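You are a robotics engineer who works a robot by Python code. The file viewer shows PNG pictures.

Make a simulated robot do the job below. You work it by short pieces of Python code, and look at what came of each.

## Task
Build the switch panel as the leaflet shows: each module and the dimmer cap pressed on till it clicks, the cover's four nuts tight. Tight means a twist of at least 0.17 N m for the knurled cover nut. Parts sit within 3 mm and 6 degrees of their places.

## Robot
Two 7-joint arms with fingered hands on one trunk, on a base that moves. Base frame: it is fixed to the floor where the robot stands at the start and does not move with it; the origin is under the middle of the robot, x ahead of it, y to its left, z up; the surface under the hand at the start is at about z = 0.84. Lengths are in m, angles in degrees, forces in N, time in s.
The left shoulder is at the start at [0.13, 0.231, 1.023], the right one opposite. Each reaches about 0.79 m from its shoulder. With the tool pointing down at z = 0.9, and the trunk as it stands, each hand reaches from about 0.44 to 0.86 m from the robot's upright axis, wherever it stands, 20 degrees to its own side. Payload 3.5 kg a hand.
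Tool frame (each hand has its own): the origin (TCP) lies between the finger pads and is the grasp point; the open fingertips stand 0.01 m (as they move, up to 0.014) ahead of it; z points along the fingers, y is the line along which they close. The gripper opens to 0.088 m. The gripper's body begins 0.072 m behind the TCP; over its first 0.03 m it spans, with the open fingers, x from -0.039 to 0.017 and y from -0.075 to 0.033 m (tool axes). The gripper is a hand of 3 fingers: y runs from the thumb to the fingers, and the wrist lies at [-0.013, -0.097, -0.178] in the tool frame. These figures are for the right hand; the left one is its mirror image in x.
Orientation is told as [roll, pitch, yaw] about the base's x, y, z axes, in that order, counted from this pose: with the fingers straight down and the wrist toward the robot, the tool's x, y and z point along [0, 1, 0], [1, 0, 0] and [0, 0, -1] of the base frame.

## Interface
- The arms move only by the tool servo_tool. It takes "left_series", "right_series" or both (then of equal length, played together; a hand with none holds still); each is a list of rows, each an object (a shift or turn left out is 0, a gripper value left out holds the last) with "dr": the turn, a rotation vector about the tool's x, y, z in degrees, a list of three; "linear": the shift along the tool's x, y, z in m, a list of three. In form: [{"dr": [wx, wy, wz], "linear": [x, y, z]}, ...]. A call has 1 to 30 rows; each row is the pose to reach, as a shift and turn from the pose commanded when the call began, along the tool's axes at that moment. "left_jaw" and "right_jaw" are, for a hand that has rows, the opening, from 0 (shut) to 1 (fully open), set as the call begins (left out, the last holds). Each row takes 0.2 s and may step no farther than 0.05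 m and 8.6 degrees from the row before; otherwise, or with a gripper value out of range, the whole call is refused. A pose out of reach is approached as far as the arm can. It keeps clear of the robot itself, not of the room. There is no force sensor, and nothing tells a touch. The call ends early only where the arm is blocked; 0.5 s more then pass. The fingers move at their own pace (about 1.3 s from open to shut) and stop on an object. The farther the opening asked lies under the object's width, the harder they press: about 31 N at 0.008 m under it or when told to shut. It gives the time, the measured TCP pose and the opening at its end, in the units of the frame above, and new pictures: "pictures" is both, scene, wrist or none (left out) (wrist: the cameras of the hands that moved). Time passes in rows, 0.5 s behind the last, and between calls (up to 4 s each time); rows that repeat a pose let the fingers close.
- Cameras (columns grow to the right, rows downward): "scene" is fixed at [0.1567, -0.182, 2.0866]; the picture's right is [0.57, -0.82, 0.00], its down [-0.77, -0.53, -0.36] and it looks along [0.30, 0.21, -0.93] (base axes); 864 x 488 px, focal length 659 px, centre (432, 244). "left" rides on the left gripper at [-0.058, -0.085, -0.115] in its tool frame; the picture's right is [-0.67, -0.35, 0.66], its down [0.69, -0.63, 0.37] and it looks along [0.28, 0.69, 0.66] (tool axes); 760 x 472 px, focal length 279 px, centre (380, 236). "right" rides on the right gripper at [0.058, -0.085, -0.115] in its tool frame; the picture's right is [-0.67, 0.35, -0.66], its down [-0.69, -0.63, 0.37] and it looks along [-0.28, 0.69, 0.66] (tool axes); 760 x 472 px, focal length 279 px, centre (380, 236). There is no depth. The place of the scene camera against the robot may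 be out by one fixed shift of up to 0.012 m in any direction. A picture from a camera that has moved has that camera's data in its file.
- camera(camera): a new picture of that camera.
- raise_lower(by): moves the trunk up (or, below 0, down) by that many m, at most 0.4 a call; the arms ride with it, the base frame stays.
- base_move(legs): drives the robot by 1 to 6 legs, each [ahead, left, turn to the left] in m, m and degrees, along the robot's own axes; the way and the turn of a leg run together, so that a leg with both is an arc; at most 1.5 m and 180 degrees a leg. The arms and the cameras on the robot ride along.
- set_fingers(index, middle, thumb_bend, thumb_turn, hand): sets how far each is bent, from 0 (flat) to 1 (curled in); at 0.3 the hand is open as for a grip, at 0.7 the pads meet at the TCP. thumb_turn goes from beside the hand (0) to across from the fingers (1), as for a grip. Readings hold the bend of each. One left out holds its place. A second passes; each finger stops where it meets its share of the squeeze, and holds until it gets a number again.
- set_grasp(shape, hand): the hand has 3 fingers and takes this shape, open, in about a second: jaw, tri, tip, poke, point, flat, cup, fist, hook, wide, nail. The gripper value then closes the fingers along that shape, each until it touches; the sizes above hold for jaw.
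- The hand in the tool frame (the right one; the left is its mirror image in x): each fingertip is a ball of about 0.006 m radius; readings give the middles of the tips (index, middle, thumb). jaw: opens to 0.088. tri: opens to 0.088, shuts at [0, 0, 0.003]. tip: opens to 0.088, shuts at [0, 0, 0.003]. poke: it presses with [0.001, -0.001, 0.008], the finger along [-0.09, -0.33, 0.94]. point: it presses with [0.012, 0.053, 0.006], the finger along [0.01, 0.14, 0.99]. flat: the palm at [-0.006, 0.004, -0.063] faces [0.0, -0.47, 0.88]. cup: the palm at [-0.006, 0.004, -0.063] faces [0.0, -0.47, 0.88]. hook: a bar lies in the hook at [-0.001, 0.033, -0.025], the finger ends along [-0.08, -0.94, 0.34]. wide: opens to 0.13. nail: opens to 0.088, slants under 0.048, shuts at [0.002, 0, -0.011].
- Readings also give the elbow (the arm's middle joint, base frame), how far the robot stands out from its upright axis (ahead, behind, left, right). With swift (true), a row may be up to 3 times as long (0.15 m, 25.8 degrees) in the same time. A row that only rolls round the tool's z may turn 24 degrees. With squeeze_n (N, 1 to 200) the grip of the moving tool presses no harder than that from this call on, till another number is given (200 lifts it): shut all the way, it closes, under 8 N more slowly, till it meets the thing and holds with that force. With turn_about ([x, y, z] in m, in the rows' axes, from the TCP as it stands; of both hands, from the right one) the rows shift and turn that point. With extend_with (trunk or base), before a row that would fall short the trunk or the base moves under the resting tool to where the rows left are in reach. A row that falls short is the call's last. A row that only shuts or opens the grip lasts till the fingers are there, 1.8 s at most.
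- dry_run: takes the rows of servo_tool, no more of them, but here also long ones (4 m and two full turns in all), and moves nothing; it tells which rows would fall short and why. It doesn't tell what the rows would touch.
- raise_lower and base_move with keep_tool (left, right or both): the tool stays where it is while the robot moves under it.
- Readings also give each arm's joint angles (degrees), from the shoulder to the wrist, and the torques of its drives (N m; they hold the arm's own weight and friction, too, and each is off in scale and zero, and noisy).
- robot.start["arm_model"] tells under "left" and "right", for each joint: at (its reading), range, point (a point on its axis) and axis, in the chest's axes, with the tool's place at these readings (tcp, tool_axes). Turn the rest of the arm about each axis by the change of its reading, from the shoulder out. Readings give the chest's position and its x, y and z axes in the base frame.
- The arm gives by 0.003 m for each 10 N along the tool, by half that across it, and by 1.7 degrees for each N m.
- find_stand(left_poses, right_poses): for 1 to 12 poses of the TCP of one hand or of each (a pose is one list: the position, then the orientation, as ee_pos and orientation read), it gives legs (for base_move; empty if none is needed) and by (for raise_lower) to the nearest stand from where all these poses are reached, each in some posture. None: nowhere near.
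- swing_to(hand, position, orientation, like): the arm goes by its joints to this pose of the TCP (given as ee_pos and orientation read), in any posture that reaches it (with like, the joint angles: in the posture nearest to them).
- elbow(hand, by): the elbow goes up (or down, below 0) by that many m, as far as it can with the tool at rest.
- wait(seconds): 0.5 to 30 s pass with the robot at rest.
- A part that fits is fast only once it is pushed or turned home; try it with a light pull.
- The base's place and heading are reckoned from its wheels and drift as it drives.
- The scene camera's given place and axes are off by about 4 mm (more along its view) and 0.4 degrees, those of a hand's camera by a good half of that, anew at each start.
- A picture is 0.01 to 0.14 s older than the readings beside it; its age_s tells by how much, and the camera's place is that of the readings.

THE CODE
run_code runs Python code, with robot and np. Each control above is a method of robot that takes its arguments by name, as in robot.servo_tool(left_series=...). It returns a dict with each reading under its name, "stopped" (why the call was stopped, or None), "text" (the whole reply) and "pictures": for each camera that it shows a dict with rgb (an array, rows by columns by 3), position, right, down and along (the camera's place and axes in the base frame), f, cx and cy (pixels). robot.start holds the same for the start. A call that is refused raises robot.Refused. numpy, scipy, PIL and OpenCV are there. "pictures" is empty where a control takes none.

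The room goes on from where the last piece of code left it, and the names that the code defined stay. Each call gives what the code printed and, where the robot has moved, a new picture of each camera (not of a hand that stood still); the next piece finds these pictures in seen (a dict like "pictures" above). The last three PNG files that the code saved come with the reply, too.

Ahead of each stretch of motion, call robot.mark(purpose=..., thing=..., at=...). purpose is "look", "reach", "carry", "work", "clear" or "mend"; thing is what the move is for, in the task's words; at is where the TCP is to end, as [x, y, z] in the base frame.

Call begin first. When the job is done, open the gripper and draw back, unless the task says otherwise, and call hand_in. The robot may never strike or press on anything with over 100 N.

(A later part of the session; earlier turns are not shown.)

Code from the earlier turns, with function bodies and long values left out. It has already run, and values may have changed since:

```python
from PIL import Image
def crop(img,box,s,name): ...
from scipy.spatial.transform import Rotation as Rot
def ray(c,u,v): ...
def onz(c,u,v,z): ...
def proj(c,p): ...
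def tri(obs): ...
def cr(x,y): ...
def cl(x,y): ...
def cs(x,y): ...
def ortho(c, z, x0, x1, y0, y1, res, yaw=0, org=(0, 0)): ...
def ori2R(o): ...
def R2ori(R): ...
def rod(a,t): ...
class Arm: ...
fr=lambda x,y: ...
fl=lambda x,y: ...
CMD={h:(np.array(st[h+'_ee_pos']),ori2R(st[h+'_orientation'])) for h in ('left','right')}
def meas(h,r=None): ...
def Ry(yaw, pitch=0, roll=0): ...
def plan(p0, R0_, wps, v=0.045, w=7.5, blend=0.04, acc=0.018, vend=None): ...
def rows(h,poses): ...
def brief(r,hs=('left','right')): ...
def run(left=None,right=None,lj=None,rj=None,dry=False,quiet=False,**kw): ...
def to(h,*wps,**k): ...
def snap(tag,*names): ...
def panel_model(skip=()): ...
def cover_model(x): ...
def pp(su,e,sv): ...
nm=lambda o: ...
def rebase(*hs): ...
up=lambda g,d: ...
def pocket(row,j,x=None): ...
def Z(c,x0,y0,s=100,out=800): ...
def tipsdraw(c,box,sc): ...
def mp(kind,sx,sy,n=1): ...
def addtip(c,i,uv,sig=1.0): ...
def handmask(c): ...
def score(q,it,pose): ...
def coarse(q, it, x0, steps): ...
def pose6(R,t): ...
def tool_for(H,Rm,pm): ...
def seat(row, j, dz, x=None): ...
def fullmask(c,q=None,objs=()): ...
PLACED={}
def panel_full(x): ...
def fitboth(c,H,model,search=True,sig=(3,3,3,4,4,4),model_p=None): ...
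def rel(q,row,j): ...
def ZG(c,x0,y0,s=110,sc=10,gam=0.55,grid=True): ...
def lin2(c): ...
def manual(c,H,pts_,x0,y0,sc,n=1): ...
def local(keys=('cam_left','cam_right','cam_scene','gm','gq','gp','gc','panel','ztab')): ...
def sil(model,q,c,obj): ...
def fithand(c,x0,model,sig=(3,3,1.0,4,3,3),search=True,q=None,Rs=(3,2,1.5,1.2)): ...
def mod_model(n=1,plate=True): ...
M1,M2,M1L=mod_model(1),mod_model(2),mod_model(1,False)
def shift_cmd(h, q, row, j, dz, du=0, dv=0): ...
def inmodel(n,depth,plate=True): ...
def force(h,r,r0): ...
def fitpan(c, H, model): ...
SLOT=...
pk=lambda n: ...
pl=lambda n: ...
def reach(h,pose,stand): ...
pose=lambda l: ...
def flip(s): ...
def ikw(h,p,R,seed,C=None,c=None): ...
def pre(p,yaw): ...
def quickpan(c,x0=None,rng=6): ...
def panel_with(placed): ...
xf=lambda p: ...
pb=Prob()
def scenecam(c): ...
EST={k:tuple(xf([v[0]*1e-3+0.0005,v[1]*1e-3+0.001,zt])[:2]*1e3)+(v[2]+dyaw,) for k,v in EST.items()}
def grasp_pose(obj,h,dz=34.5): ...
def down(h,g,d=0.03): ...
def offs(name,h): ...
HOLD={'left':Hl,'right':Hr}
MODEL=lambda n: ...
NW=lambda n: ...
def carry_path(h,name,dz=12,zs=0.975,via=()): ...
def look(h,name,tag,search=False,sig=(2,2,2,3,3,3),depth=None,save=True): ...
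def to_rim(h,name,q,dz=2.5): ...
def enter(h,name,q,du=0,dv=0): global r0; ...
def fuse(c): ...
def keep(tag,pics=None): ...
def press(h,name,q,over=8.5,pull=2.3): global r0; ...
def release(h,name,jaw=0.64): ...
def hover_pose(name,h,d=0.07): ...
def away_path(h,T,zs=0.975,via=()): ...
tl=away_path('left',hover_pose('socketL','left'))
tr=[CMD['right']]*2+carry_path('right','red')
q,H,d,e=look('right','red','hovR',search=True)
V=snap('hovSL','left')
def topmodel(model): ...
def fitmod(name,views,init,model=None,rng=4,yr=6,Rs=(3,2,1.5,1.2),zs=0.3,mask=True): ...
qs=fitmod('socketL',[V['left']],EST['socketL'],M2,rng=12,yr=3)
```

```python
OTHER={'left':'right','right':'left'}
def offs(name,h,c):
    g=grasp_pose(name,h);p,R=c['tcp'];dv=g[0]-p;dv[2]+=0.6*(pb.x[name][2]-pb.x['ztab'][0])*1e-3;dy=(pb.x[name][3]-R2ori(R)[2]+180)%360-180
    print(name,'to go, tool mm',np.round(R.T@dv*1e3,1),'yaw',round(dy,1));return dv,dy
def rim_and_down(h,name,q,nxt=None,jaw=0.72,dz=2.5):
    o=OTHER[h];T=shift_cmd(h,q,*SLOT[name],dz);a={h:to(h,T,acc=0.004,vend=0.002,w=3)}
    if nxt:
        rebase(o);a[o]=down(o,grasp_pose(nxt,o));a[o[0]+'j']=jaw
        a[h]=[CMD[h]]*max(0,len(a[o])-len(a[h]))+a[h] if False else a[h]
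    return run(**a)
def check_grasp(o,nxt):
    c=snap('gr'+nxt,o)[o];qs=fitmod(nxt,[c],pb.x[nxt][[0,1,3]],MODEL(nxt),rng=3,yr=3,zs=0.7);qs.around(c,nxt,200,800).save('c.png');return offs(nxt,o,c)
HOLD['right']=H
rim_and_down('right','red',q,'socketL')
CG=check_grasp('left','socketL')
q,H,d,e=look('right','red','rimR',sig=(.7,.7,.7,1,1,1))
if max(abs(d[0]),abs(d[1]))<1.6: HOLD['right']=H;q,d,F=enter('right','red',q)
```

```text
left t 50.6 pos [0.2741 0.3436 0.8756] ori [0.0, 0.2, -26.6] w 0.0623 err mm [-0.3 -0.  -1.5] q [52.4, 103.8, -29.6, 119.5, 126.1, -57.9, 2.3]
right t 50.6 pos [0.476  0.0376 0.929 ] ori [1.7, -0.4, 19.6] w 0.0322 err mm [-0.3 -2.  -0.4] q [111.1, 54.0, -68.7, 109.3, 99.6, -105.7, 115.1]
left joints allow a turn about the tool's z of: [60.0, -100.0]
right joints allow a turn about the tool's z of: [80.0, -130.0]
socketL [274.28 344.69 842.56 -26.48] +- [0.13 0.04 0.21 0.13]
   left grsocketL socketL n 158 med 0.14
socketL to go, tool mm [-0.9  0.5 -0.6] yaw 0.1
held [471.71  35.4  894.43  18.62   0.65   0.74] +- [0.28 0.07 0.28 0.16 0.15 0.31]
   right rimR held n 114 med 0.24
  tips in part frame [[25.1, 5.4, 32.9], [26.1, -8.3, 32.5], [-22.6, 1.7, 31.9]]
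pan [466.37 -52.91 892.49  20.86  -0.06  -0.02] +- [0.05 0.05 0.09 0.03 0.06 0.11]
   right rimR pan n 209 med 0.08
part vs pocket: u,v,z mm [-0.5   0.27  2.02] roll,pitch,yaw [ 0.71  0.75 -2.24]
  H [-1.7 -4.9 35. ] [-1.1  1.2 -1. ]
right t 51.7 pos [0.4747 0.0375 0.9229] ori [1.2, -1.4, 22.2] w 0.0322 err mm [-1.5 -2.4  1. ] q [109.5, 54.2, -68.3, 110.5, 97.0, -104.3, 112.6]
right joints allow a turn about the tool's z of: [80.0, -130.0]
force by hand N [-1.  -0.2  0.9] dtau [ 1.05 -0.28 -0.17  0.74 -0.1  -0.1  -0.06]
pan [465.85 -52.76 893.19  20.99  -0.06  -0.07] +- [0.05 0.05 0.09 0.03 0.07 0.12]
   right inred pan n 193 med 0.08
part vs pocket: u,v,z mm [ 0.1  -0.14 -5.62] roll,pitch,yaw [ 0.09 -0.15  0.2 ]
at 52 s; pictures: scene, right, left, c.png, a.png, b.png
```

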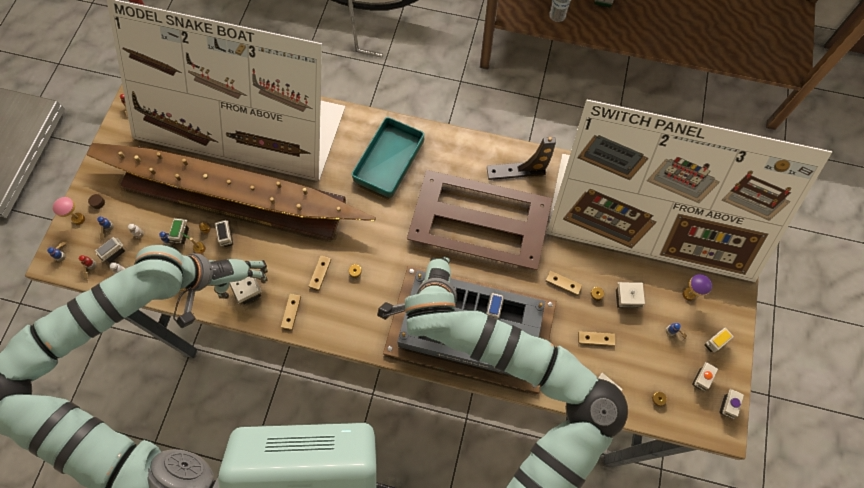

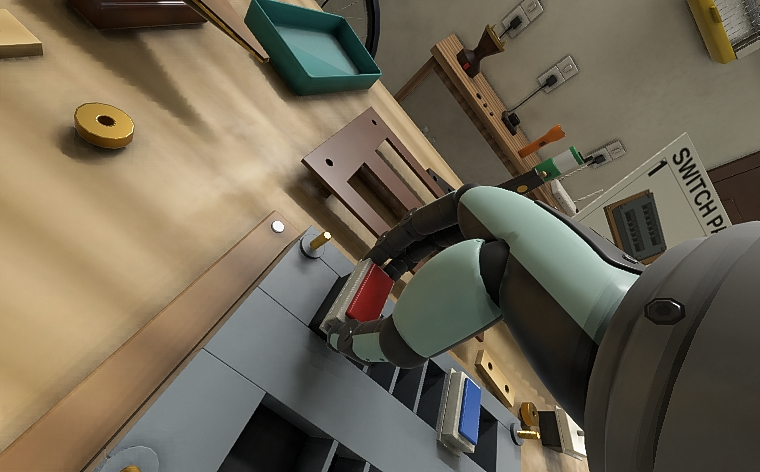

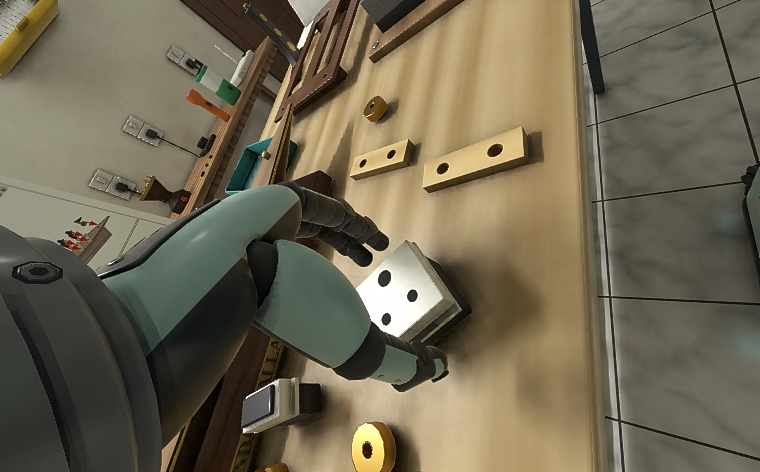

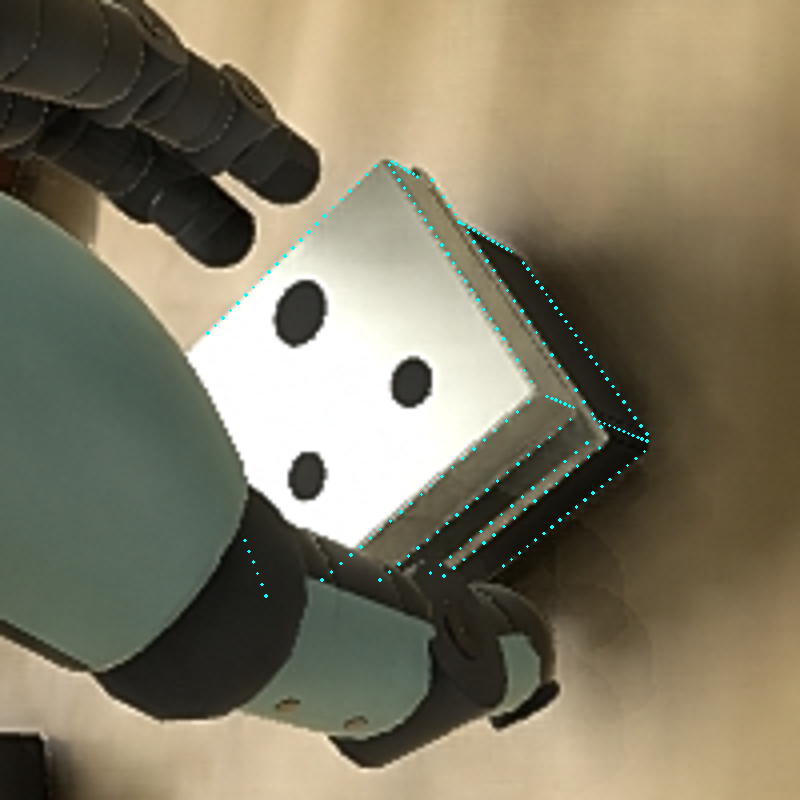

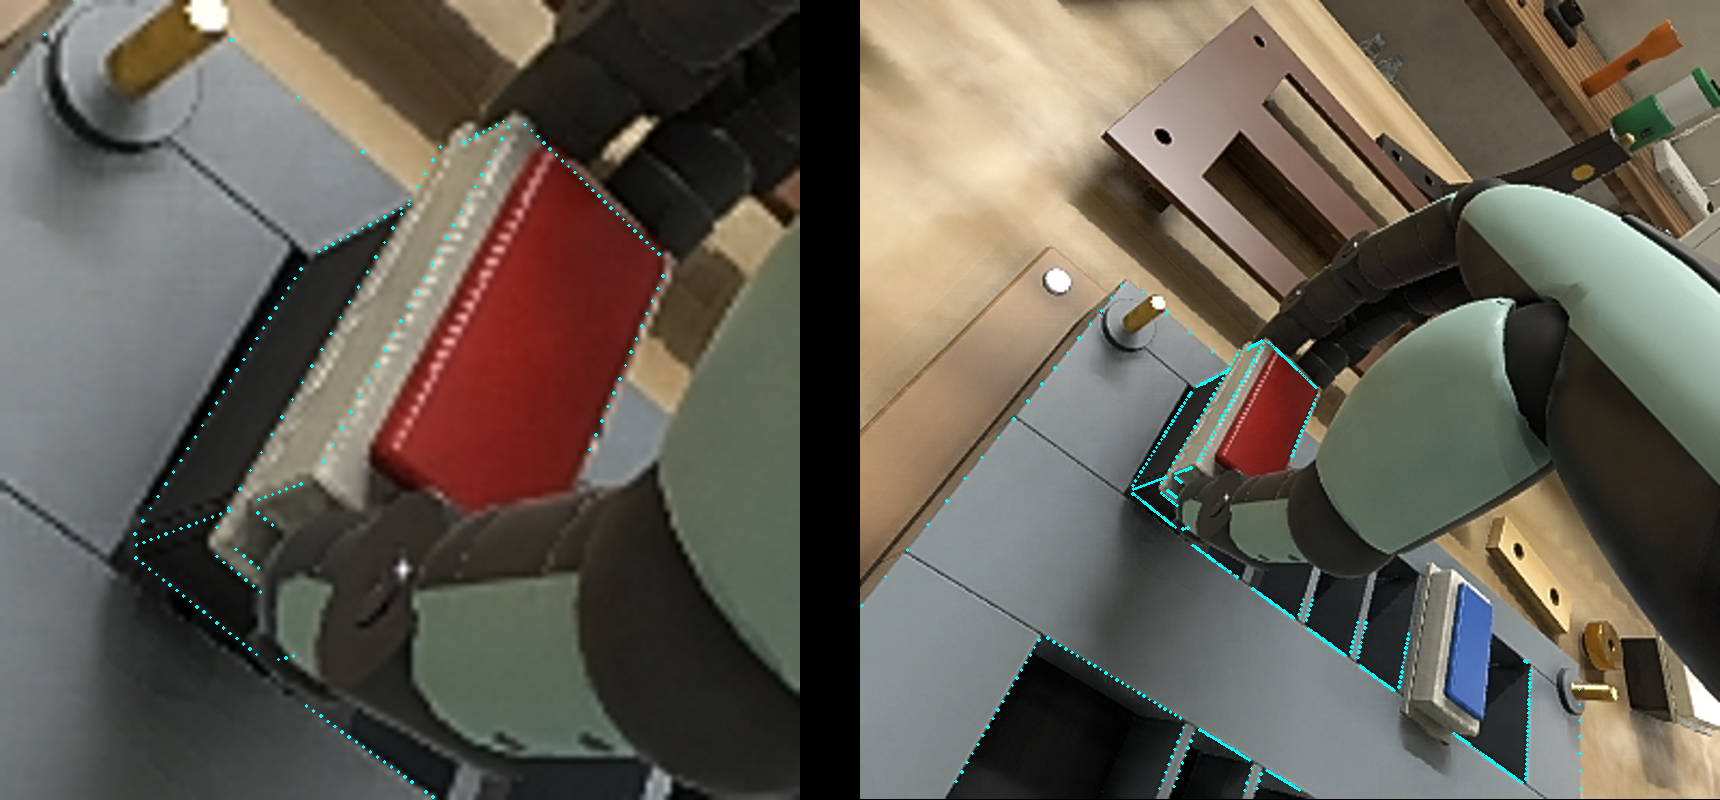

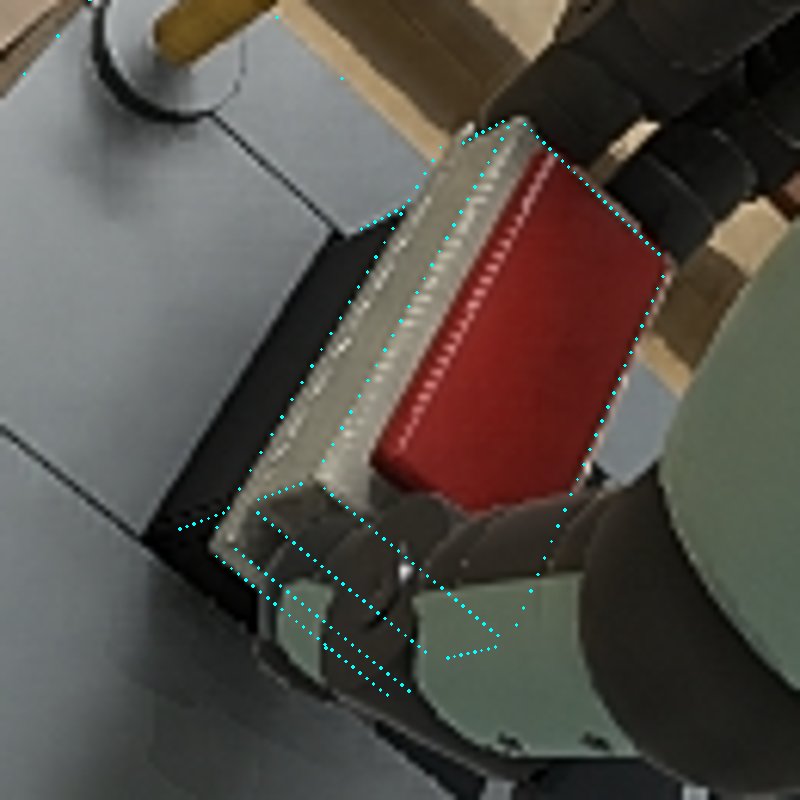

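```python
def swap(h,name,nxt,CG,jaw=0.64):
    o=OTHER[h];PLACED[SLOT[name]]=NW(name)
    robot.mark(purpose='clear',thing=name+' module',at=(CMD[h][0]+[0,0,0.06]).tolist())
    dv=CG[0].copy()
    if np.linalg.norm(dv)<0.0012 and abs(CG[1])<1.5: T=CMD[o]
    else: T=(CMD[o][0]+dv,Rot.from_euler('z',CG[1],degrees=True).as_matrix()@CMD[o][1])
    r=run(**{h:[CMD[h]]*6,h[0]+'j':jaw,o:[T]*6,o[0]+'j':0},squeeze_n=20);print(r[o+'_fingertips'])
    c=snap('cl'+nxt,o)[o];x0=pb.x[nxt].copy();x0[2]=0.5*(x0[2]+pb.x['ztab'][0]);a=np.radians(x0[3]);x0[:2]-=2*np.array([np.cos(a),np.sin(a)])
    q,HOLD[o]=fithand(c,x0,MODEL(nxt),(3,3,1,4,2,2));print('  H',np.round(HOLD[o][1]*1e3,1));q.around(c,'held',160,800).save('c.png')
ok=press('right','red',q);print(ok)
if ok: swap('right','red','socketL',CG)
```

```text
right t 53.1 pos [0.4753 0.0393 0.9033] ori [1.0, -1.7, 22.1] w 0.0321 err mm [-0.9 -0.8  7.4] q [107.1, 53.5, -69.1, 111.0, 93.5, -103.0, 113.0]
right joints allow a turn about the tool's z of: [80.0, -130.0]
force by hand N [  0.5   0.8 -15.4] dtau [-8.29 -1.73 -4.67  0.98  1.31  0.42 -0.1 ]
pan [466.   -52.52 892.81  20.98  -0.07  -0.11] +- [0.05 0.04 0.08 0.03 0.05 0.1 ]
   right prred pan n 162 med 0.08
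part vs pocket: u,v,z mm [  0.24   0.79 -24.34] roll,pitch,yaw [ 0.04 -0.35  0.2 ]
right t 54.4 pos [0.4738 0.0389 0.9048] ori [1.1, -1.4, 22.1] w 0.0318 err mm [-2.4 -1.2 -1.9] q [107.7, 53.8, -69.0, 111.3, 94.4, -103.3, 113.2]
right joints allow a turn about the tool's z of: [80.0, -130.0]
force by hand N [2.5 0.7 4.9] dtau [ 2.41  1.04  1.83 -1.1  -0.92 -0.34 -0.01]
pan [465.07 -52.98 892.51  20.9   -0.12  -0.04] +- [0.05 0.04 0.08 0.03 0.05 0.1 ]
   right pured pan n 165 med 0.08
part vs pocket: u,v,z mm [ -0.03   0.5  -22.97] roll,pitch,yaw [0.04 0.03 0.18]
True
left t 56.1 pos [0.2747 0.3437 0.8765] ori [0.0, 0.2, -26.6] w 0.0355 err mm [ 0.2  1.1 -1.3] q [52.6, 103.8, -29.5, 119.7, 126.1, -58.0, 2.6]
right t 56.1 pos [0.474  0.0389 0.9081] ori [1.1, -1.6, 22.1] w 0.0593 err mm [-2.2 -1.2  1.4] q [107.8, 53.8, -69.0, 111.2, 94.5, -103.4, 113.2]
left joints allow a turn about the tool's z of: [60.0, -100.0]
right joints allow a turn about the tool's z of: [80.0, -130.0]
[[-0.0046, 0.0234, 0.003], [0.0083, 0.025, 0.0028], [0.0007, -0.024, 0.0016]]
held [273.59 344.49 842.24 -26.46  -0.37   0.39] +- [0.16 0.09 0.21 0.14 0.17 0.16]
   left clsocketL held n 141 med 0.17
  tips in part frame [[24.3, -6.0, 31.8], [25.9, 6.9, 32.1], [-23.1, -0.6, 33.1]]
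  H [ 1.1 -1.  34.8]
at 56 s; pictures: scene, right, left, b.png, c.png
```

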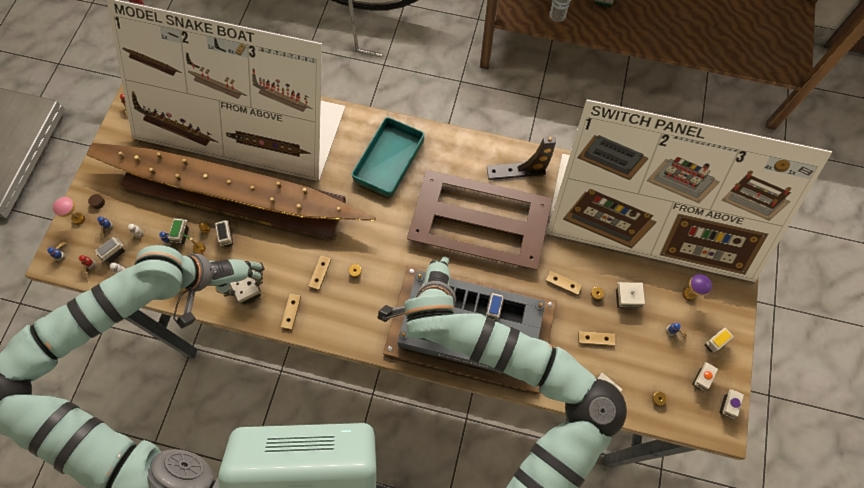

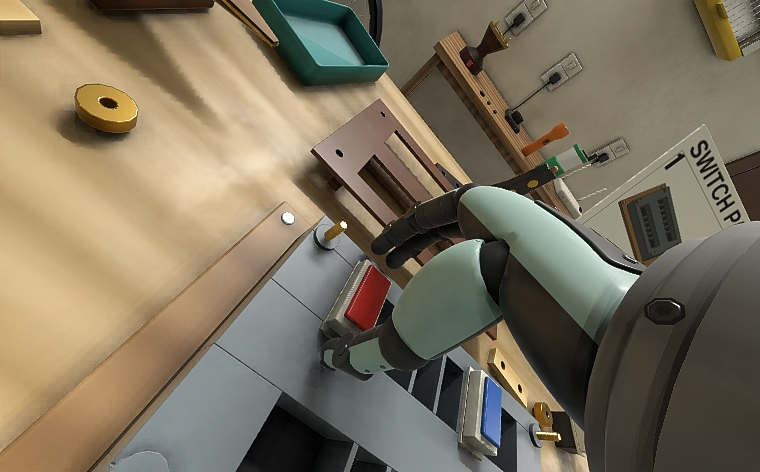

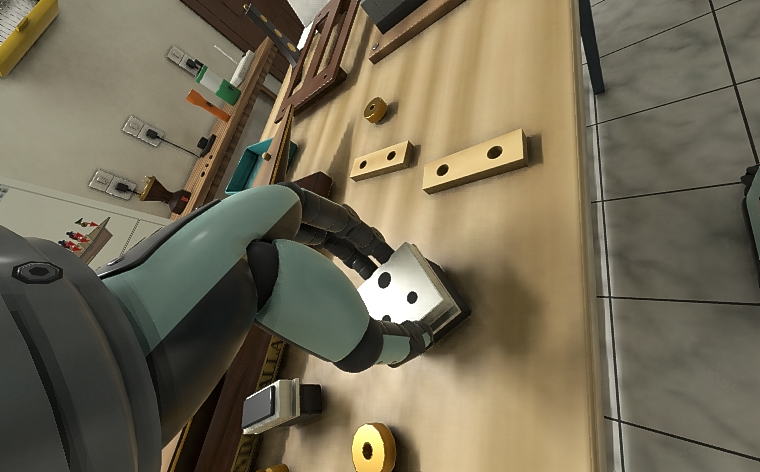

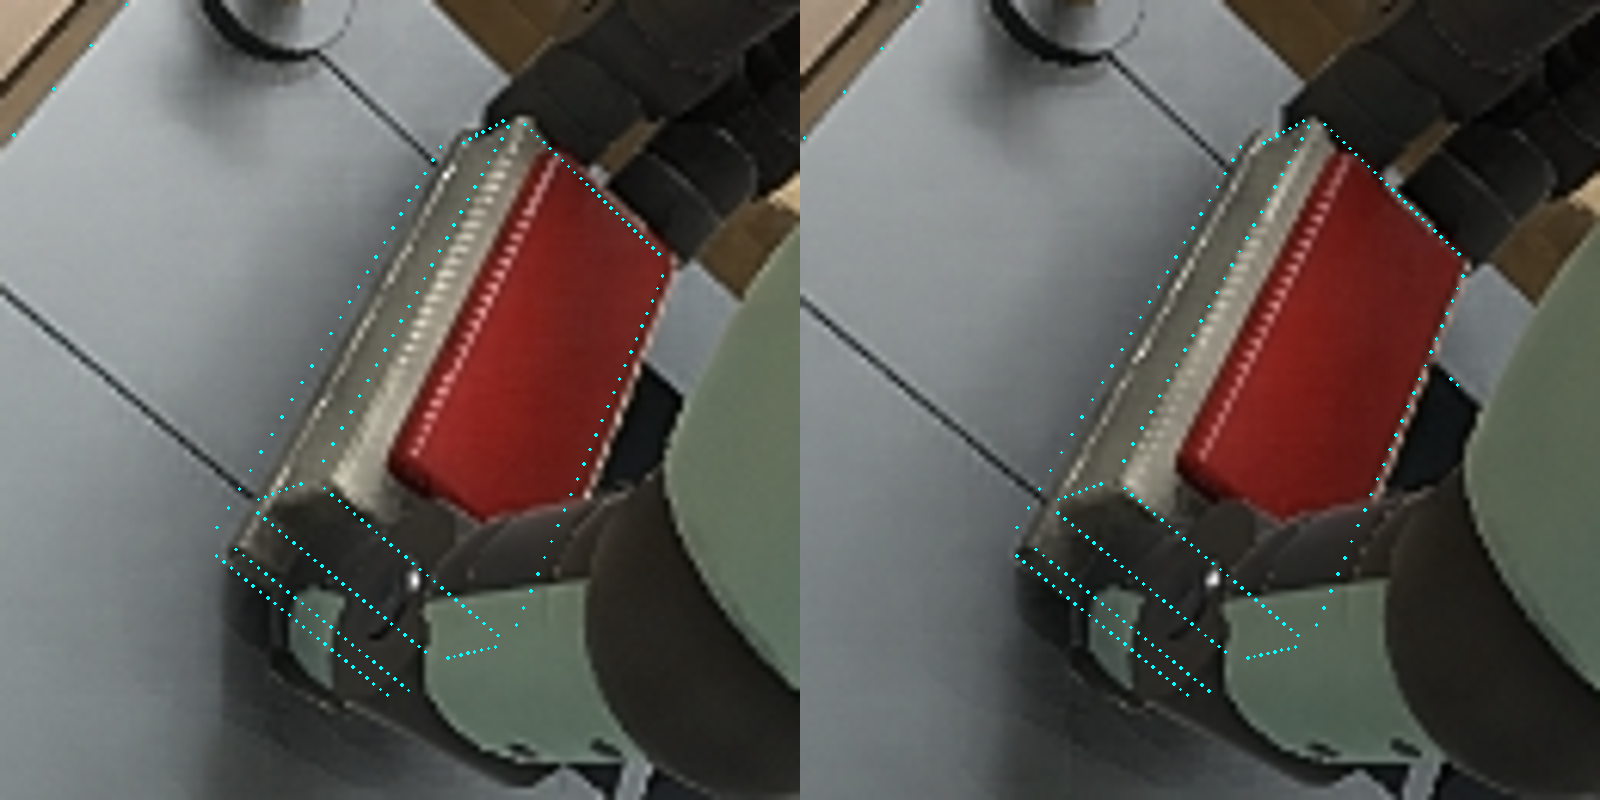

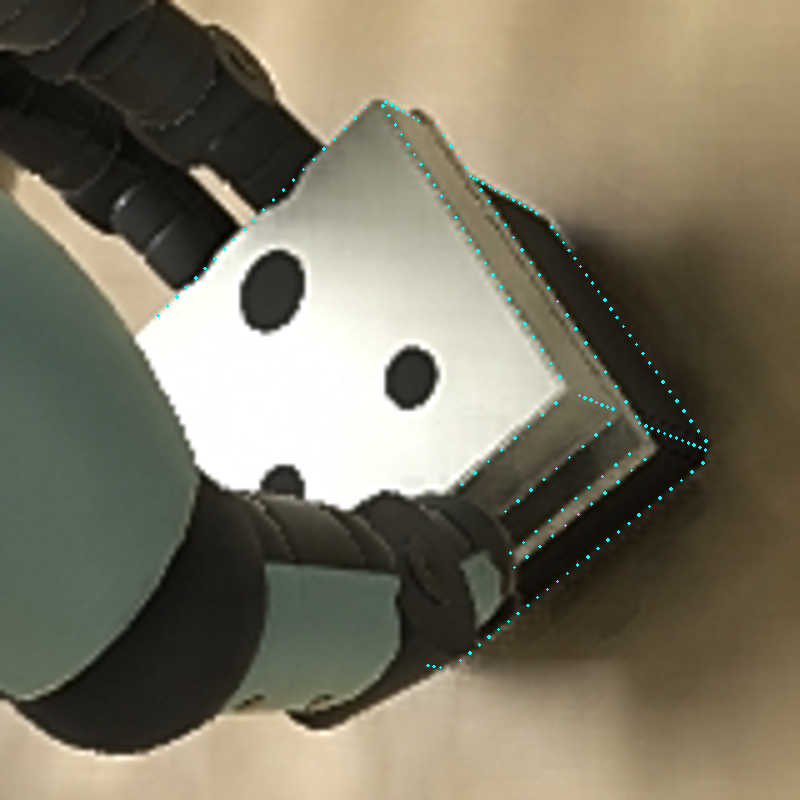

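```python
def cross(h,name,nxt,dz=12,delay=2,viaA=(),viaB=(),go=True):
    # h carries name to the panel while the other hand goes over nxt
    o=OTHER[h];rebase()
    a={h:[CMD[h]]*delay+carry_path(h,name,dz,via=viaA),o:away_path(o,hover_pose(nxt,o) if isinstance(nxt,str) else nxt,via=viaB)}
    rr=run(**a,dry=True)
    if 'every row is in reach' not in rr['text'] or not go: return None
    robot.mark(purpose='carry',thing=name+' module',at=a[h][-1][0].tolist())
    r=run(**a)
    out=look(h,name,'hov'+name,search=True);HOLD[h]=out[1]
    if isinstance(nxt,str):
        c=snap('hv'+nxt,o)[o];qs=fitmod(nxt,[c],EST[nxt],MODEL(nxt),rng=12,yr=6);qs.around(c,nxt,130,800).save('c.png')
    return out[0]
q=cross('left','socketL','yellow',delay=3)
```

```text
18 rows; every row is in reach
left fingertips at the last pose, as now bent (base frame): [[0.434, 0.0, 0.938], [0.43, 0.014, 0.938], [0.386, -0.013, 0.939]]
right fingertips at the last pose, as now bent (base frame): [[0.745, -0.456, 0.942], [0.74, -0.469, 0.943], [0.678, -0.438, 0.943]]
left t 60.8 pos [ 0.4093 -0.0024  0.9408] ori [0.7, -0.5, 20.8] w 0.0334 err mm [0.1 0.4 0.4] q [127.1, 31.9, -76.8, 103.2, 110.6, -113.8, 136.5]
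right t 60.8 pos [ 0.7116 -0.4483  0.9464] ori [-0.3, 0.2, -19.8] w 0.0593 err mm [-1.1 -0.5 -0.7] q [90.6, 90.6, -59.5, 64.0, 98.2, -85.3, 63.0]
left joints allow a turn about the tool's z of: [150.0, -60.0]
right joints allow a turn about the tool's z of: [60.0, -60.0]
held [407.3   -1.11 906.06  20.3   -0.04   0.01] +- [0.12 0.12 0.23 0.14 0.15 0.14]
   left hovsocketL held n 154 med 0.19
  tips in part frame [[24.7, -6.1, 32.0], [25.4, 8.0, 32.4], [-22.7, -1.2, 33.1]]
pan [466.53 -52.42 893.55  20.99   0.16   0.08] +- [0.03 0.02 0.06 0.02 0.04 0.04]
   left hovsocketL pan n 557 med 0.12
part vs pocket: u,v,z mm [-0.02  0.28 12.27] roll,pitch,yaw [-0.2  -0.07 -0.69]
  H [ 1.2 -1.5 34.9] [-0.8  0.4 -0.5]
yellow [ 712.42 -448.2   842.99  -18.08] +- [0.07 0.1  0.25 0.18]
   right hvyellow yellow n 126 med 0.18
at 61 s; pictures: scene, right, left, a.png, c.png
```

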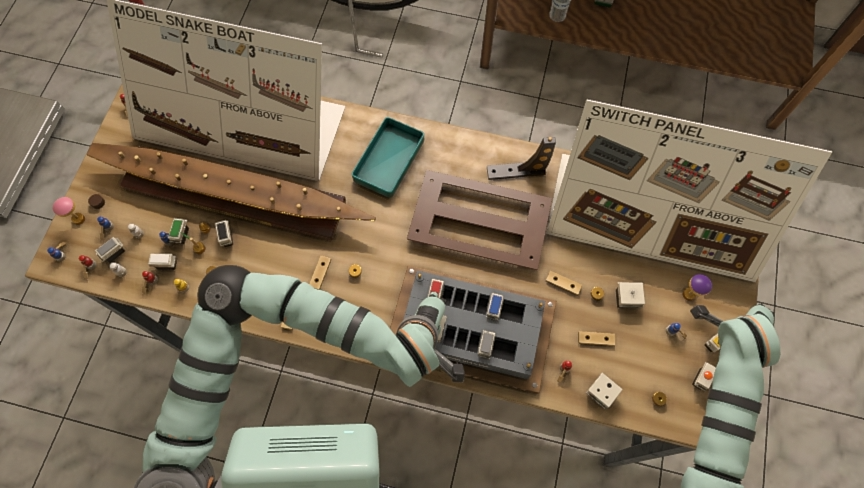

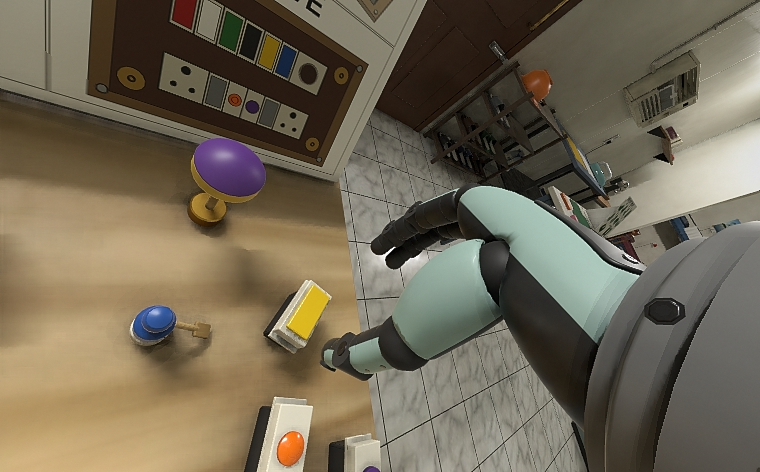

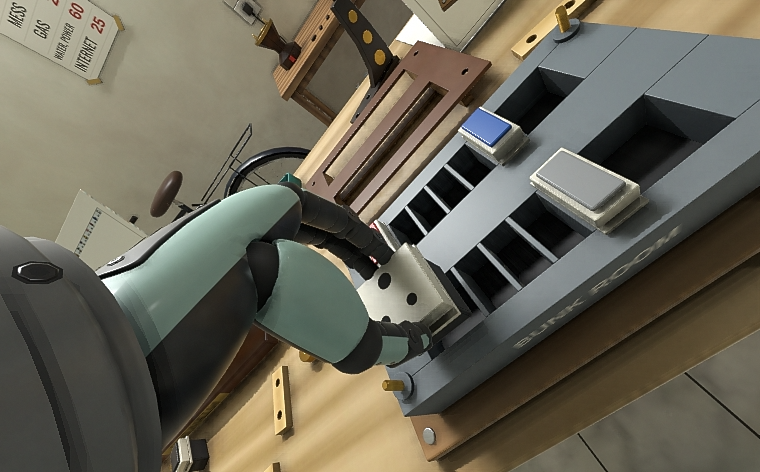

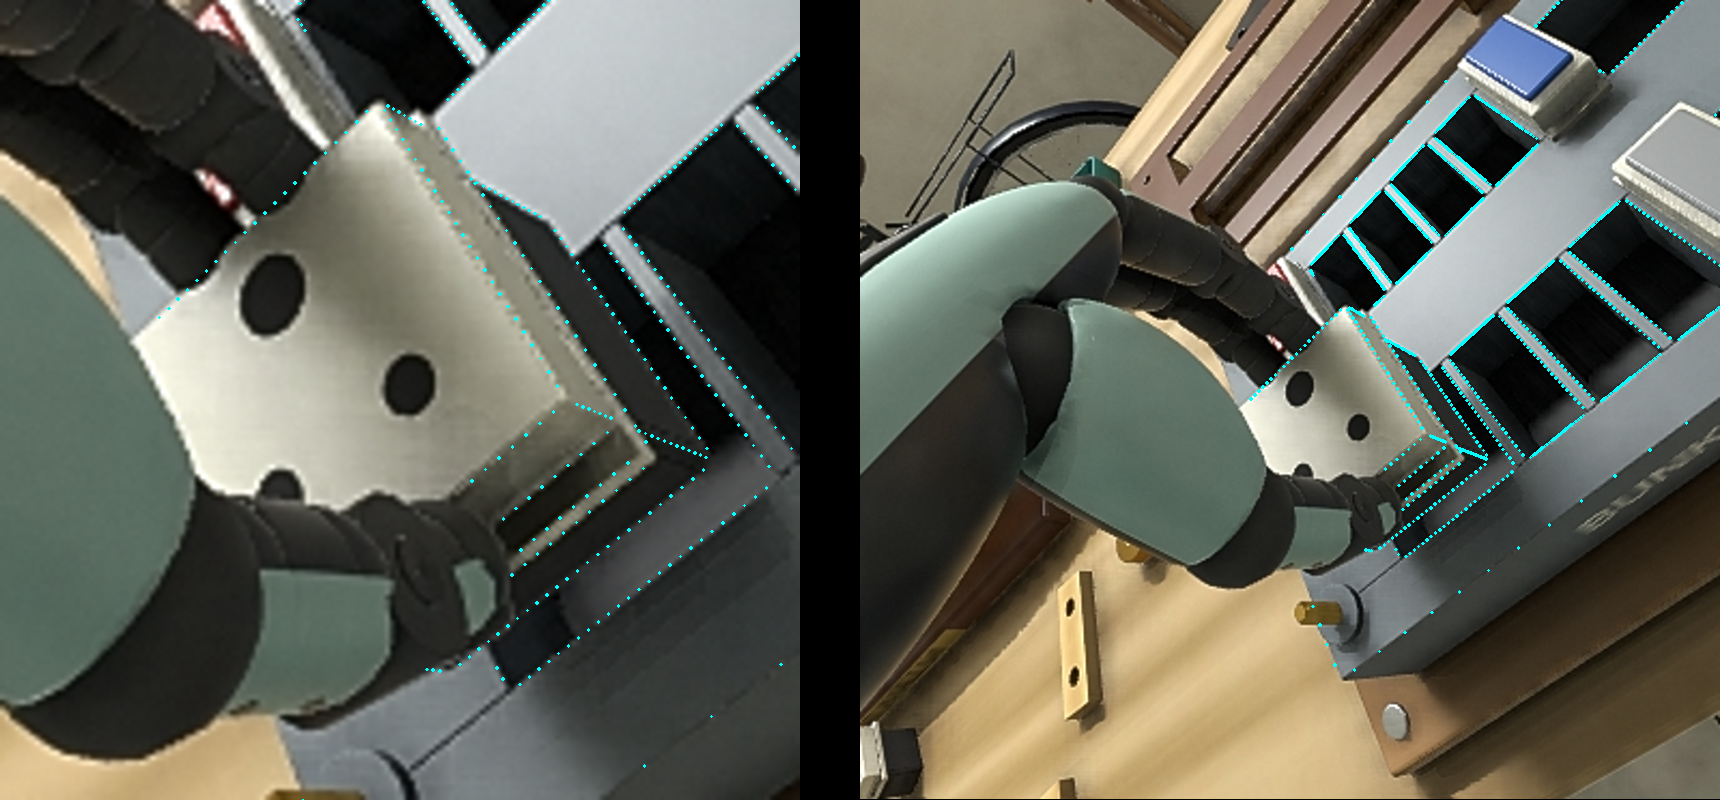

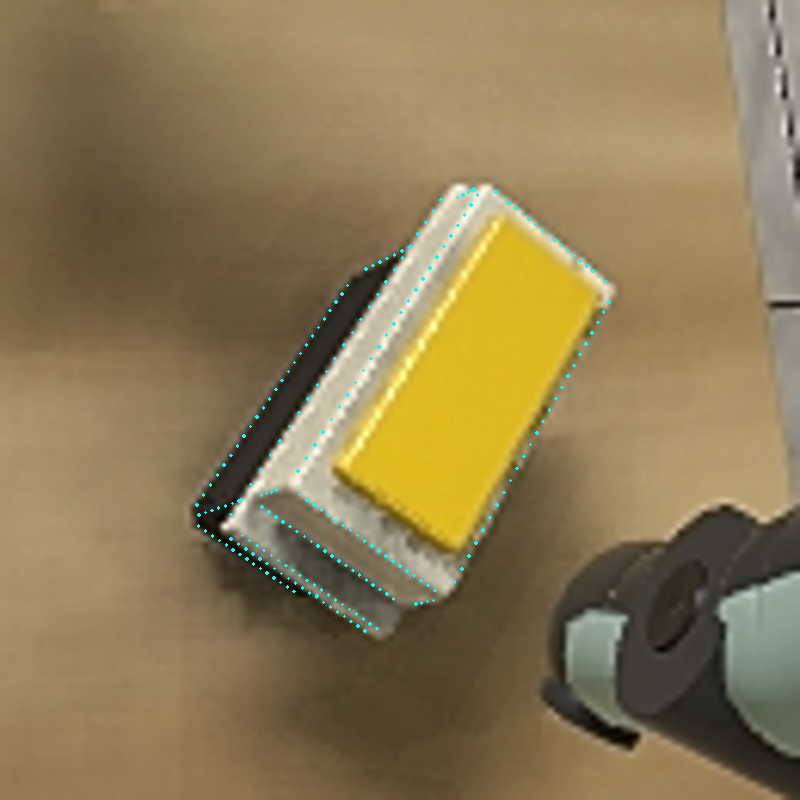

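```python
crop(seen['right']['rgb'],(80,0,380,180),6,'d.png')
def stage2(h,name,q,nxt,jaw=0.72):
    global CG
    rim_and_down(h,name,q,nxt,jaw)
    if nxt: CG=check_grasp(OTHER[h],nxt)
    q,H,d,e=look(h,name,'rim'+name,sig=(.7,.7,.7,1,1,1),save=True)
    if max(abs(d[0]),abs(d[1]))>1.6 or np.abs(e).max()>3: print('NOT CENTRED');return q,False
    HOLD[h]=H;q,d,F=enter(h,name,q)
    if F[2]<-4 or d[2]>-3.5: print('NOT ENTERED');return q,False
    return q,press(h,name,q)
q,ok=stage2('left','socketL',q,'yellow');print(ok)
Image.open('d.png').save('d.png')
```

```text
left t 62.3 pos [ 0.4091 -0.0024  0.931 ] ori [0.8, -0.4, 21.3] w 0.0332 err mm [-0.3  0.7  0.4] q [126.4, 31.4, -77.1, 103.6, 110.0, -114.3, 137.9]
right t 62.3 pos [ 0.7133 -0.4473  0.8763] ori [0.1, 0.0, -18.4] w 0.0657 err mm [-0.5 -0.2 -0.8] q [84.1, 91.6, -64.7, 68.1, 95.5, -71.8, 62.7]
left joints allow a turn about the tool's z of: [150.0, -60.0]
right joints allow a turn about the tool's z of: [70.0, -60.0]
yellow [ 712.79 -448.55  841.49  -18.15] +- [0.09 0.13 0.22 0.14]
   right gryellow yellow n 154 med 0.14
yellow to go, tool mm [ 0.4 -0.1 -0.4] yaw 0.2
held [407.25  -1.88 895.86  20.94   0.28   0.16] +- [0.13 0.12 0.22 0.14 0.15 0.17]
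   left rimsocketL held n 156 med 0.2
  tips in part frame [[24.8, -6.8, 31.6], [25.5, 8.4, 32.3], [-22.7, -0.7, 33.0]]
pan [466.81 -52.36 893.06  21.02   0.18   0.14] +- [0.04 0.02 0.06 0.02 0.03 0.03]
   left rimsocketL pan n 538 med 0.12
part vs pocket: u,v,z mm [-0.58 -0.39  2.49] roll,pitch,yaw [ 0.1   0.01 -0.07]
  H [ 1.  -1.6 34.8] [-0.5  0.5 -0.4]
left t 63.5 pos [ 0.4094 -0.0036  0.9239] ori [0.8, -0.3, 21.2] w 0.0332 err mm [-0.3 -1.2  1.3] q [125.6, 31.2, -77.6, 103.9, 109.0, -113.8, 138.0]
left joints allow a turn about the tool's z of: [150.0, -60.0]
force by hand N [-0.1  0.5  1.1] dtau [ 0.61  0.73  0.08 -0.06 -0.11 -0.06  0.01]
pan [466.5  -53.1  894.11  21.02   0.15   0.01] +- [0.04 0.02 0.05 0.02 0.03 0.03]
   left insocketL pan n 517 med 0.13
part vs pocket: u,v,z mm [ 0.11 -0.16 -4.94] roll,pitch,yaw [ 0.15  0.11 -0.05]
left t 64.9 pos [ 0.4103 -0.0036  0.9035] ori [0.6, -0.7, 21.4] w 0.0336 err mm [ 0.9 -1.4  7.5] q [123.5, 30.5, -78.9, 104.7, 105.6, -112.5, 138.9]
left joints allow a turn about the tool's z of: [150.0, -50.0]
force by hand N [  3.1  -2.5 -23.1] dtau [-8.82 -5.18 -6.71  2.02  1.55  1.21 -0.05]
pan [467.26 -53.36 892.47  20.97   0.16   0.07] +- [0.04 0.02 0.05 0.02 0.03 0.03]
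   left prsocketL pan n 510 med 0.15
part vs pocket: u,v,z mm [ -0.04  -0.04 -24.32] roll,pitch,yaw [-0.06 -0.22 -0.02]
left t 66.0 pos [ 0.4084 -0.0025  0.9055] ori [0.7, -0.3, 21.8] w 0.0332 err mm [-1.  -0.3 -1.3] q [124.4, 30.6, -79.1, 104.8, 106.8, -112.7, 139.5]
left joints allow a turn about the tool's z of: [150.0, -50.0]
force by hand N [-1.4 -1.4  6.3] dtau [ 3.04 -0.06  1.98 -0.31 -0.29 -0.09  0.06]
pan [466.48 -53.5  893.19  21.06   0.13   0.09] +- [0.04 0.02 0.05 0.02 0.03 0.03]
   left pusocketL pan n 515 med 0.16
part vs pocket: u,v,z mm [ -0.24   0.08 -22.47] roll,pitch,yaw [0.04 0.16 0.41]
True
at 66 s; pictures: scene, right, left, a.png, b.png, d.png
```

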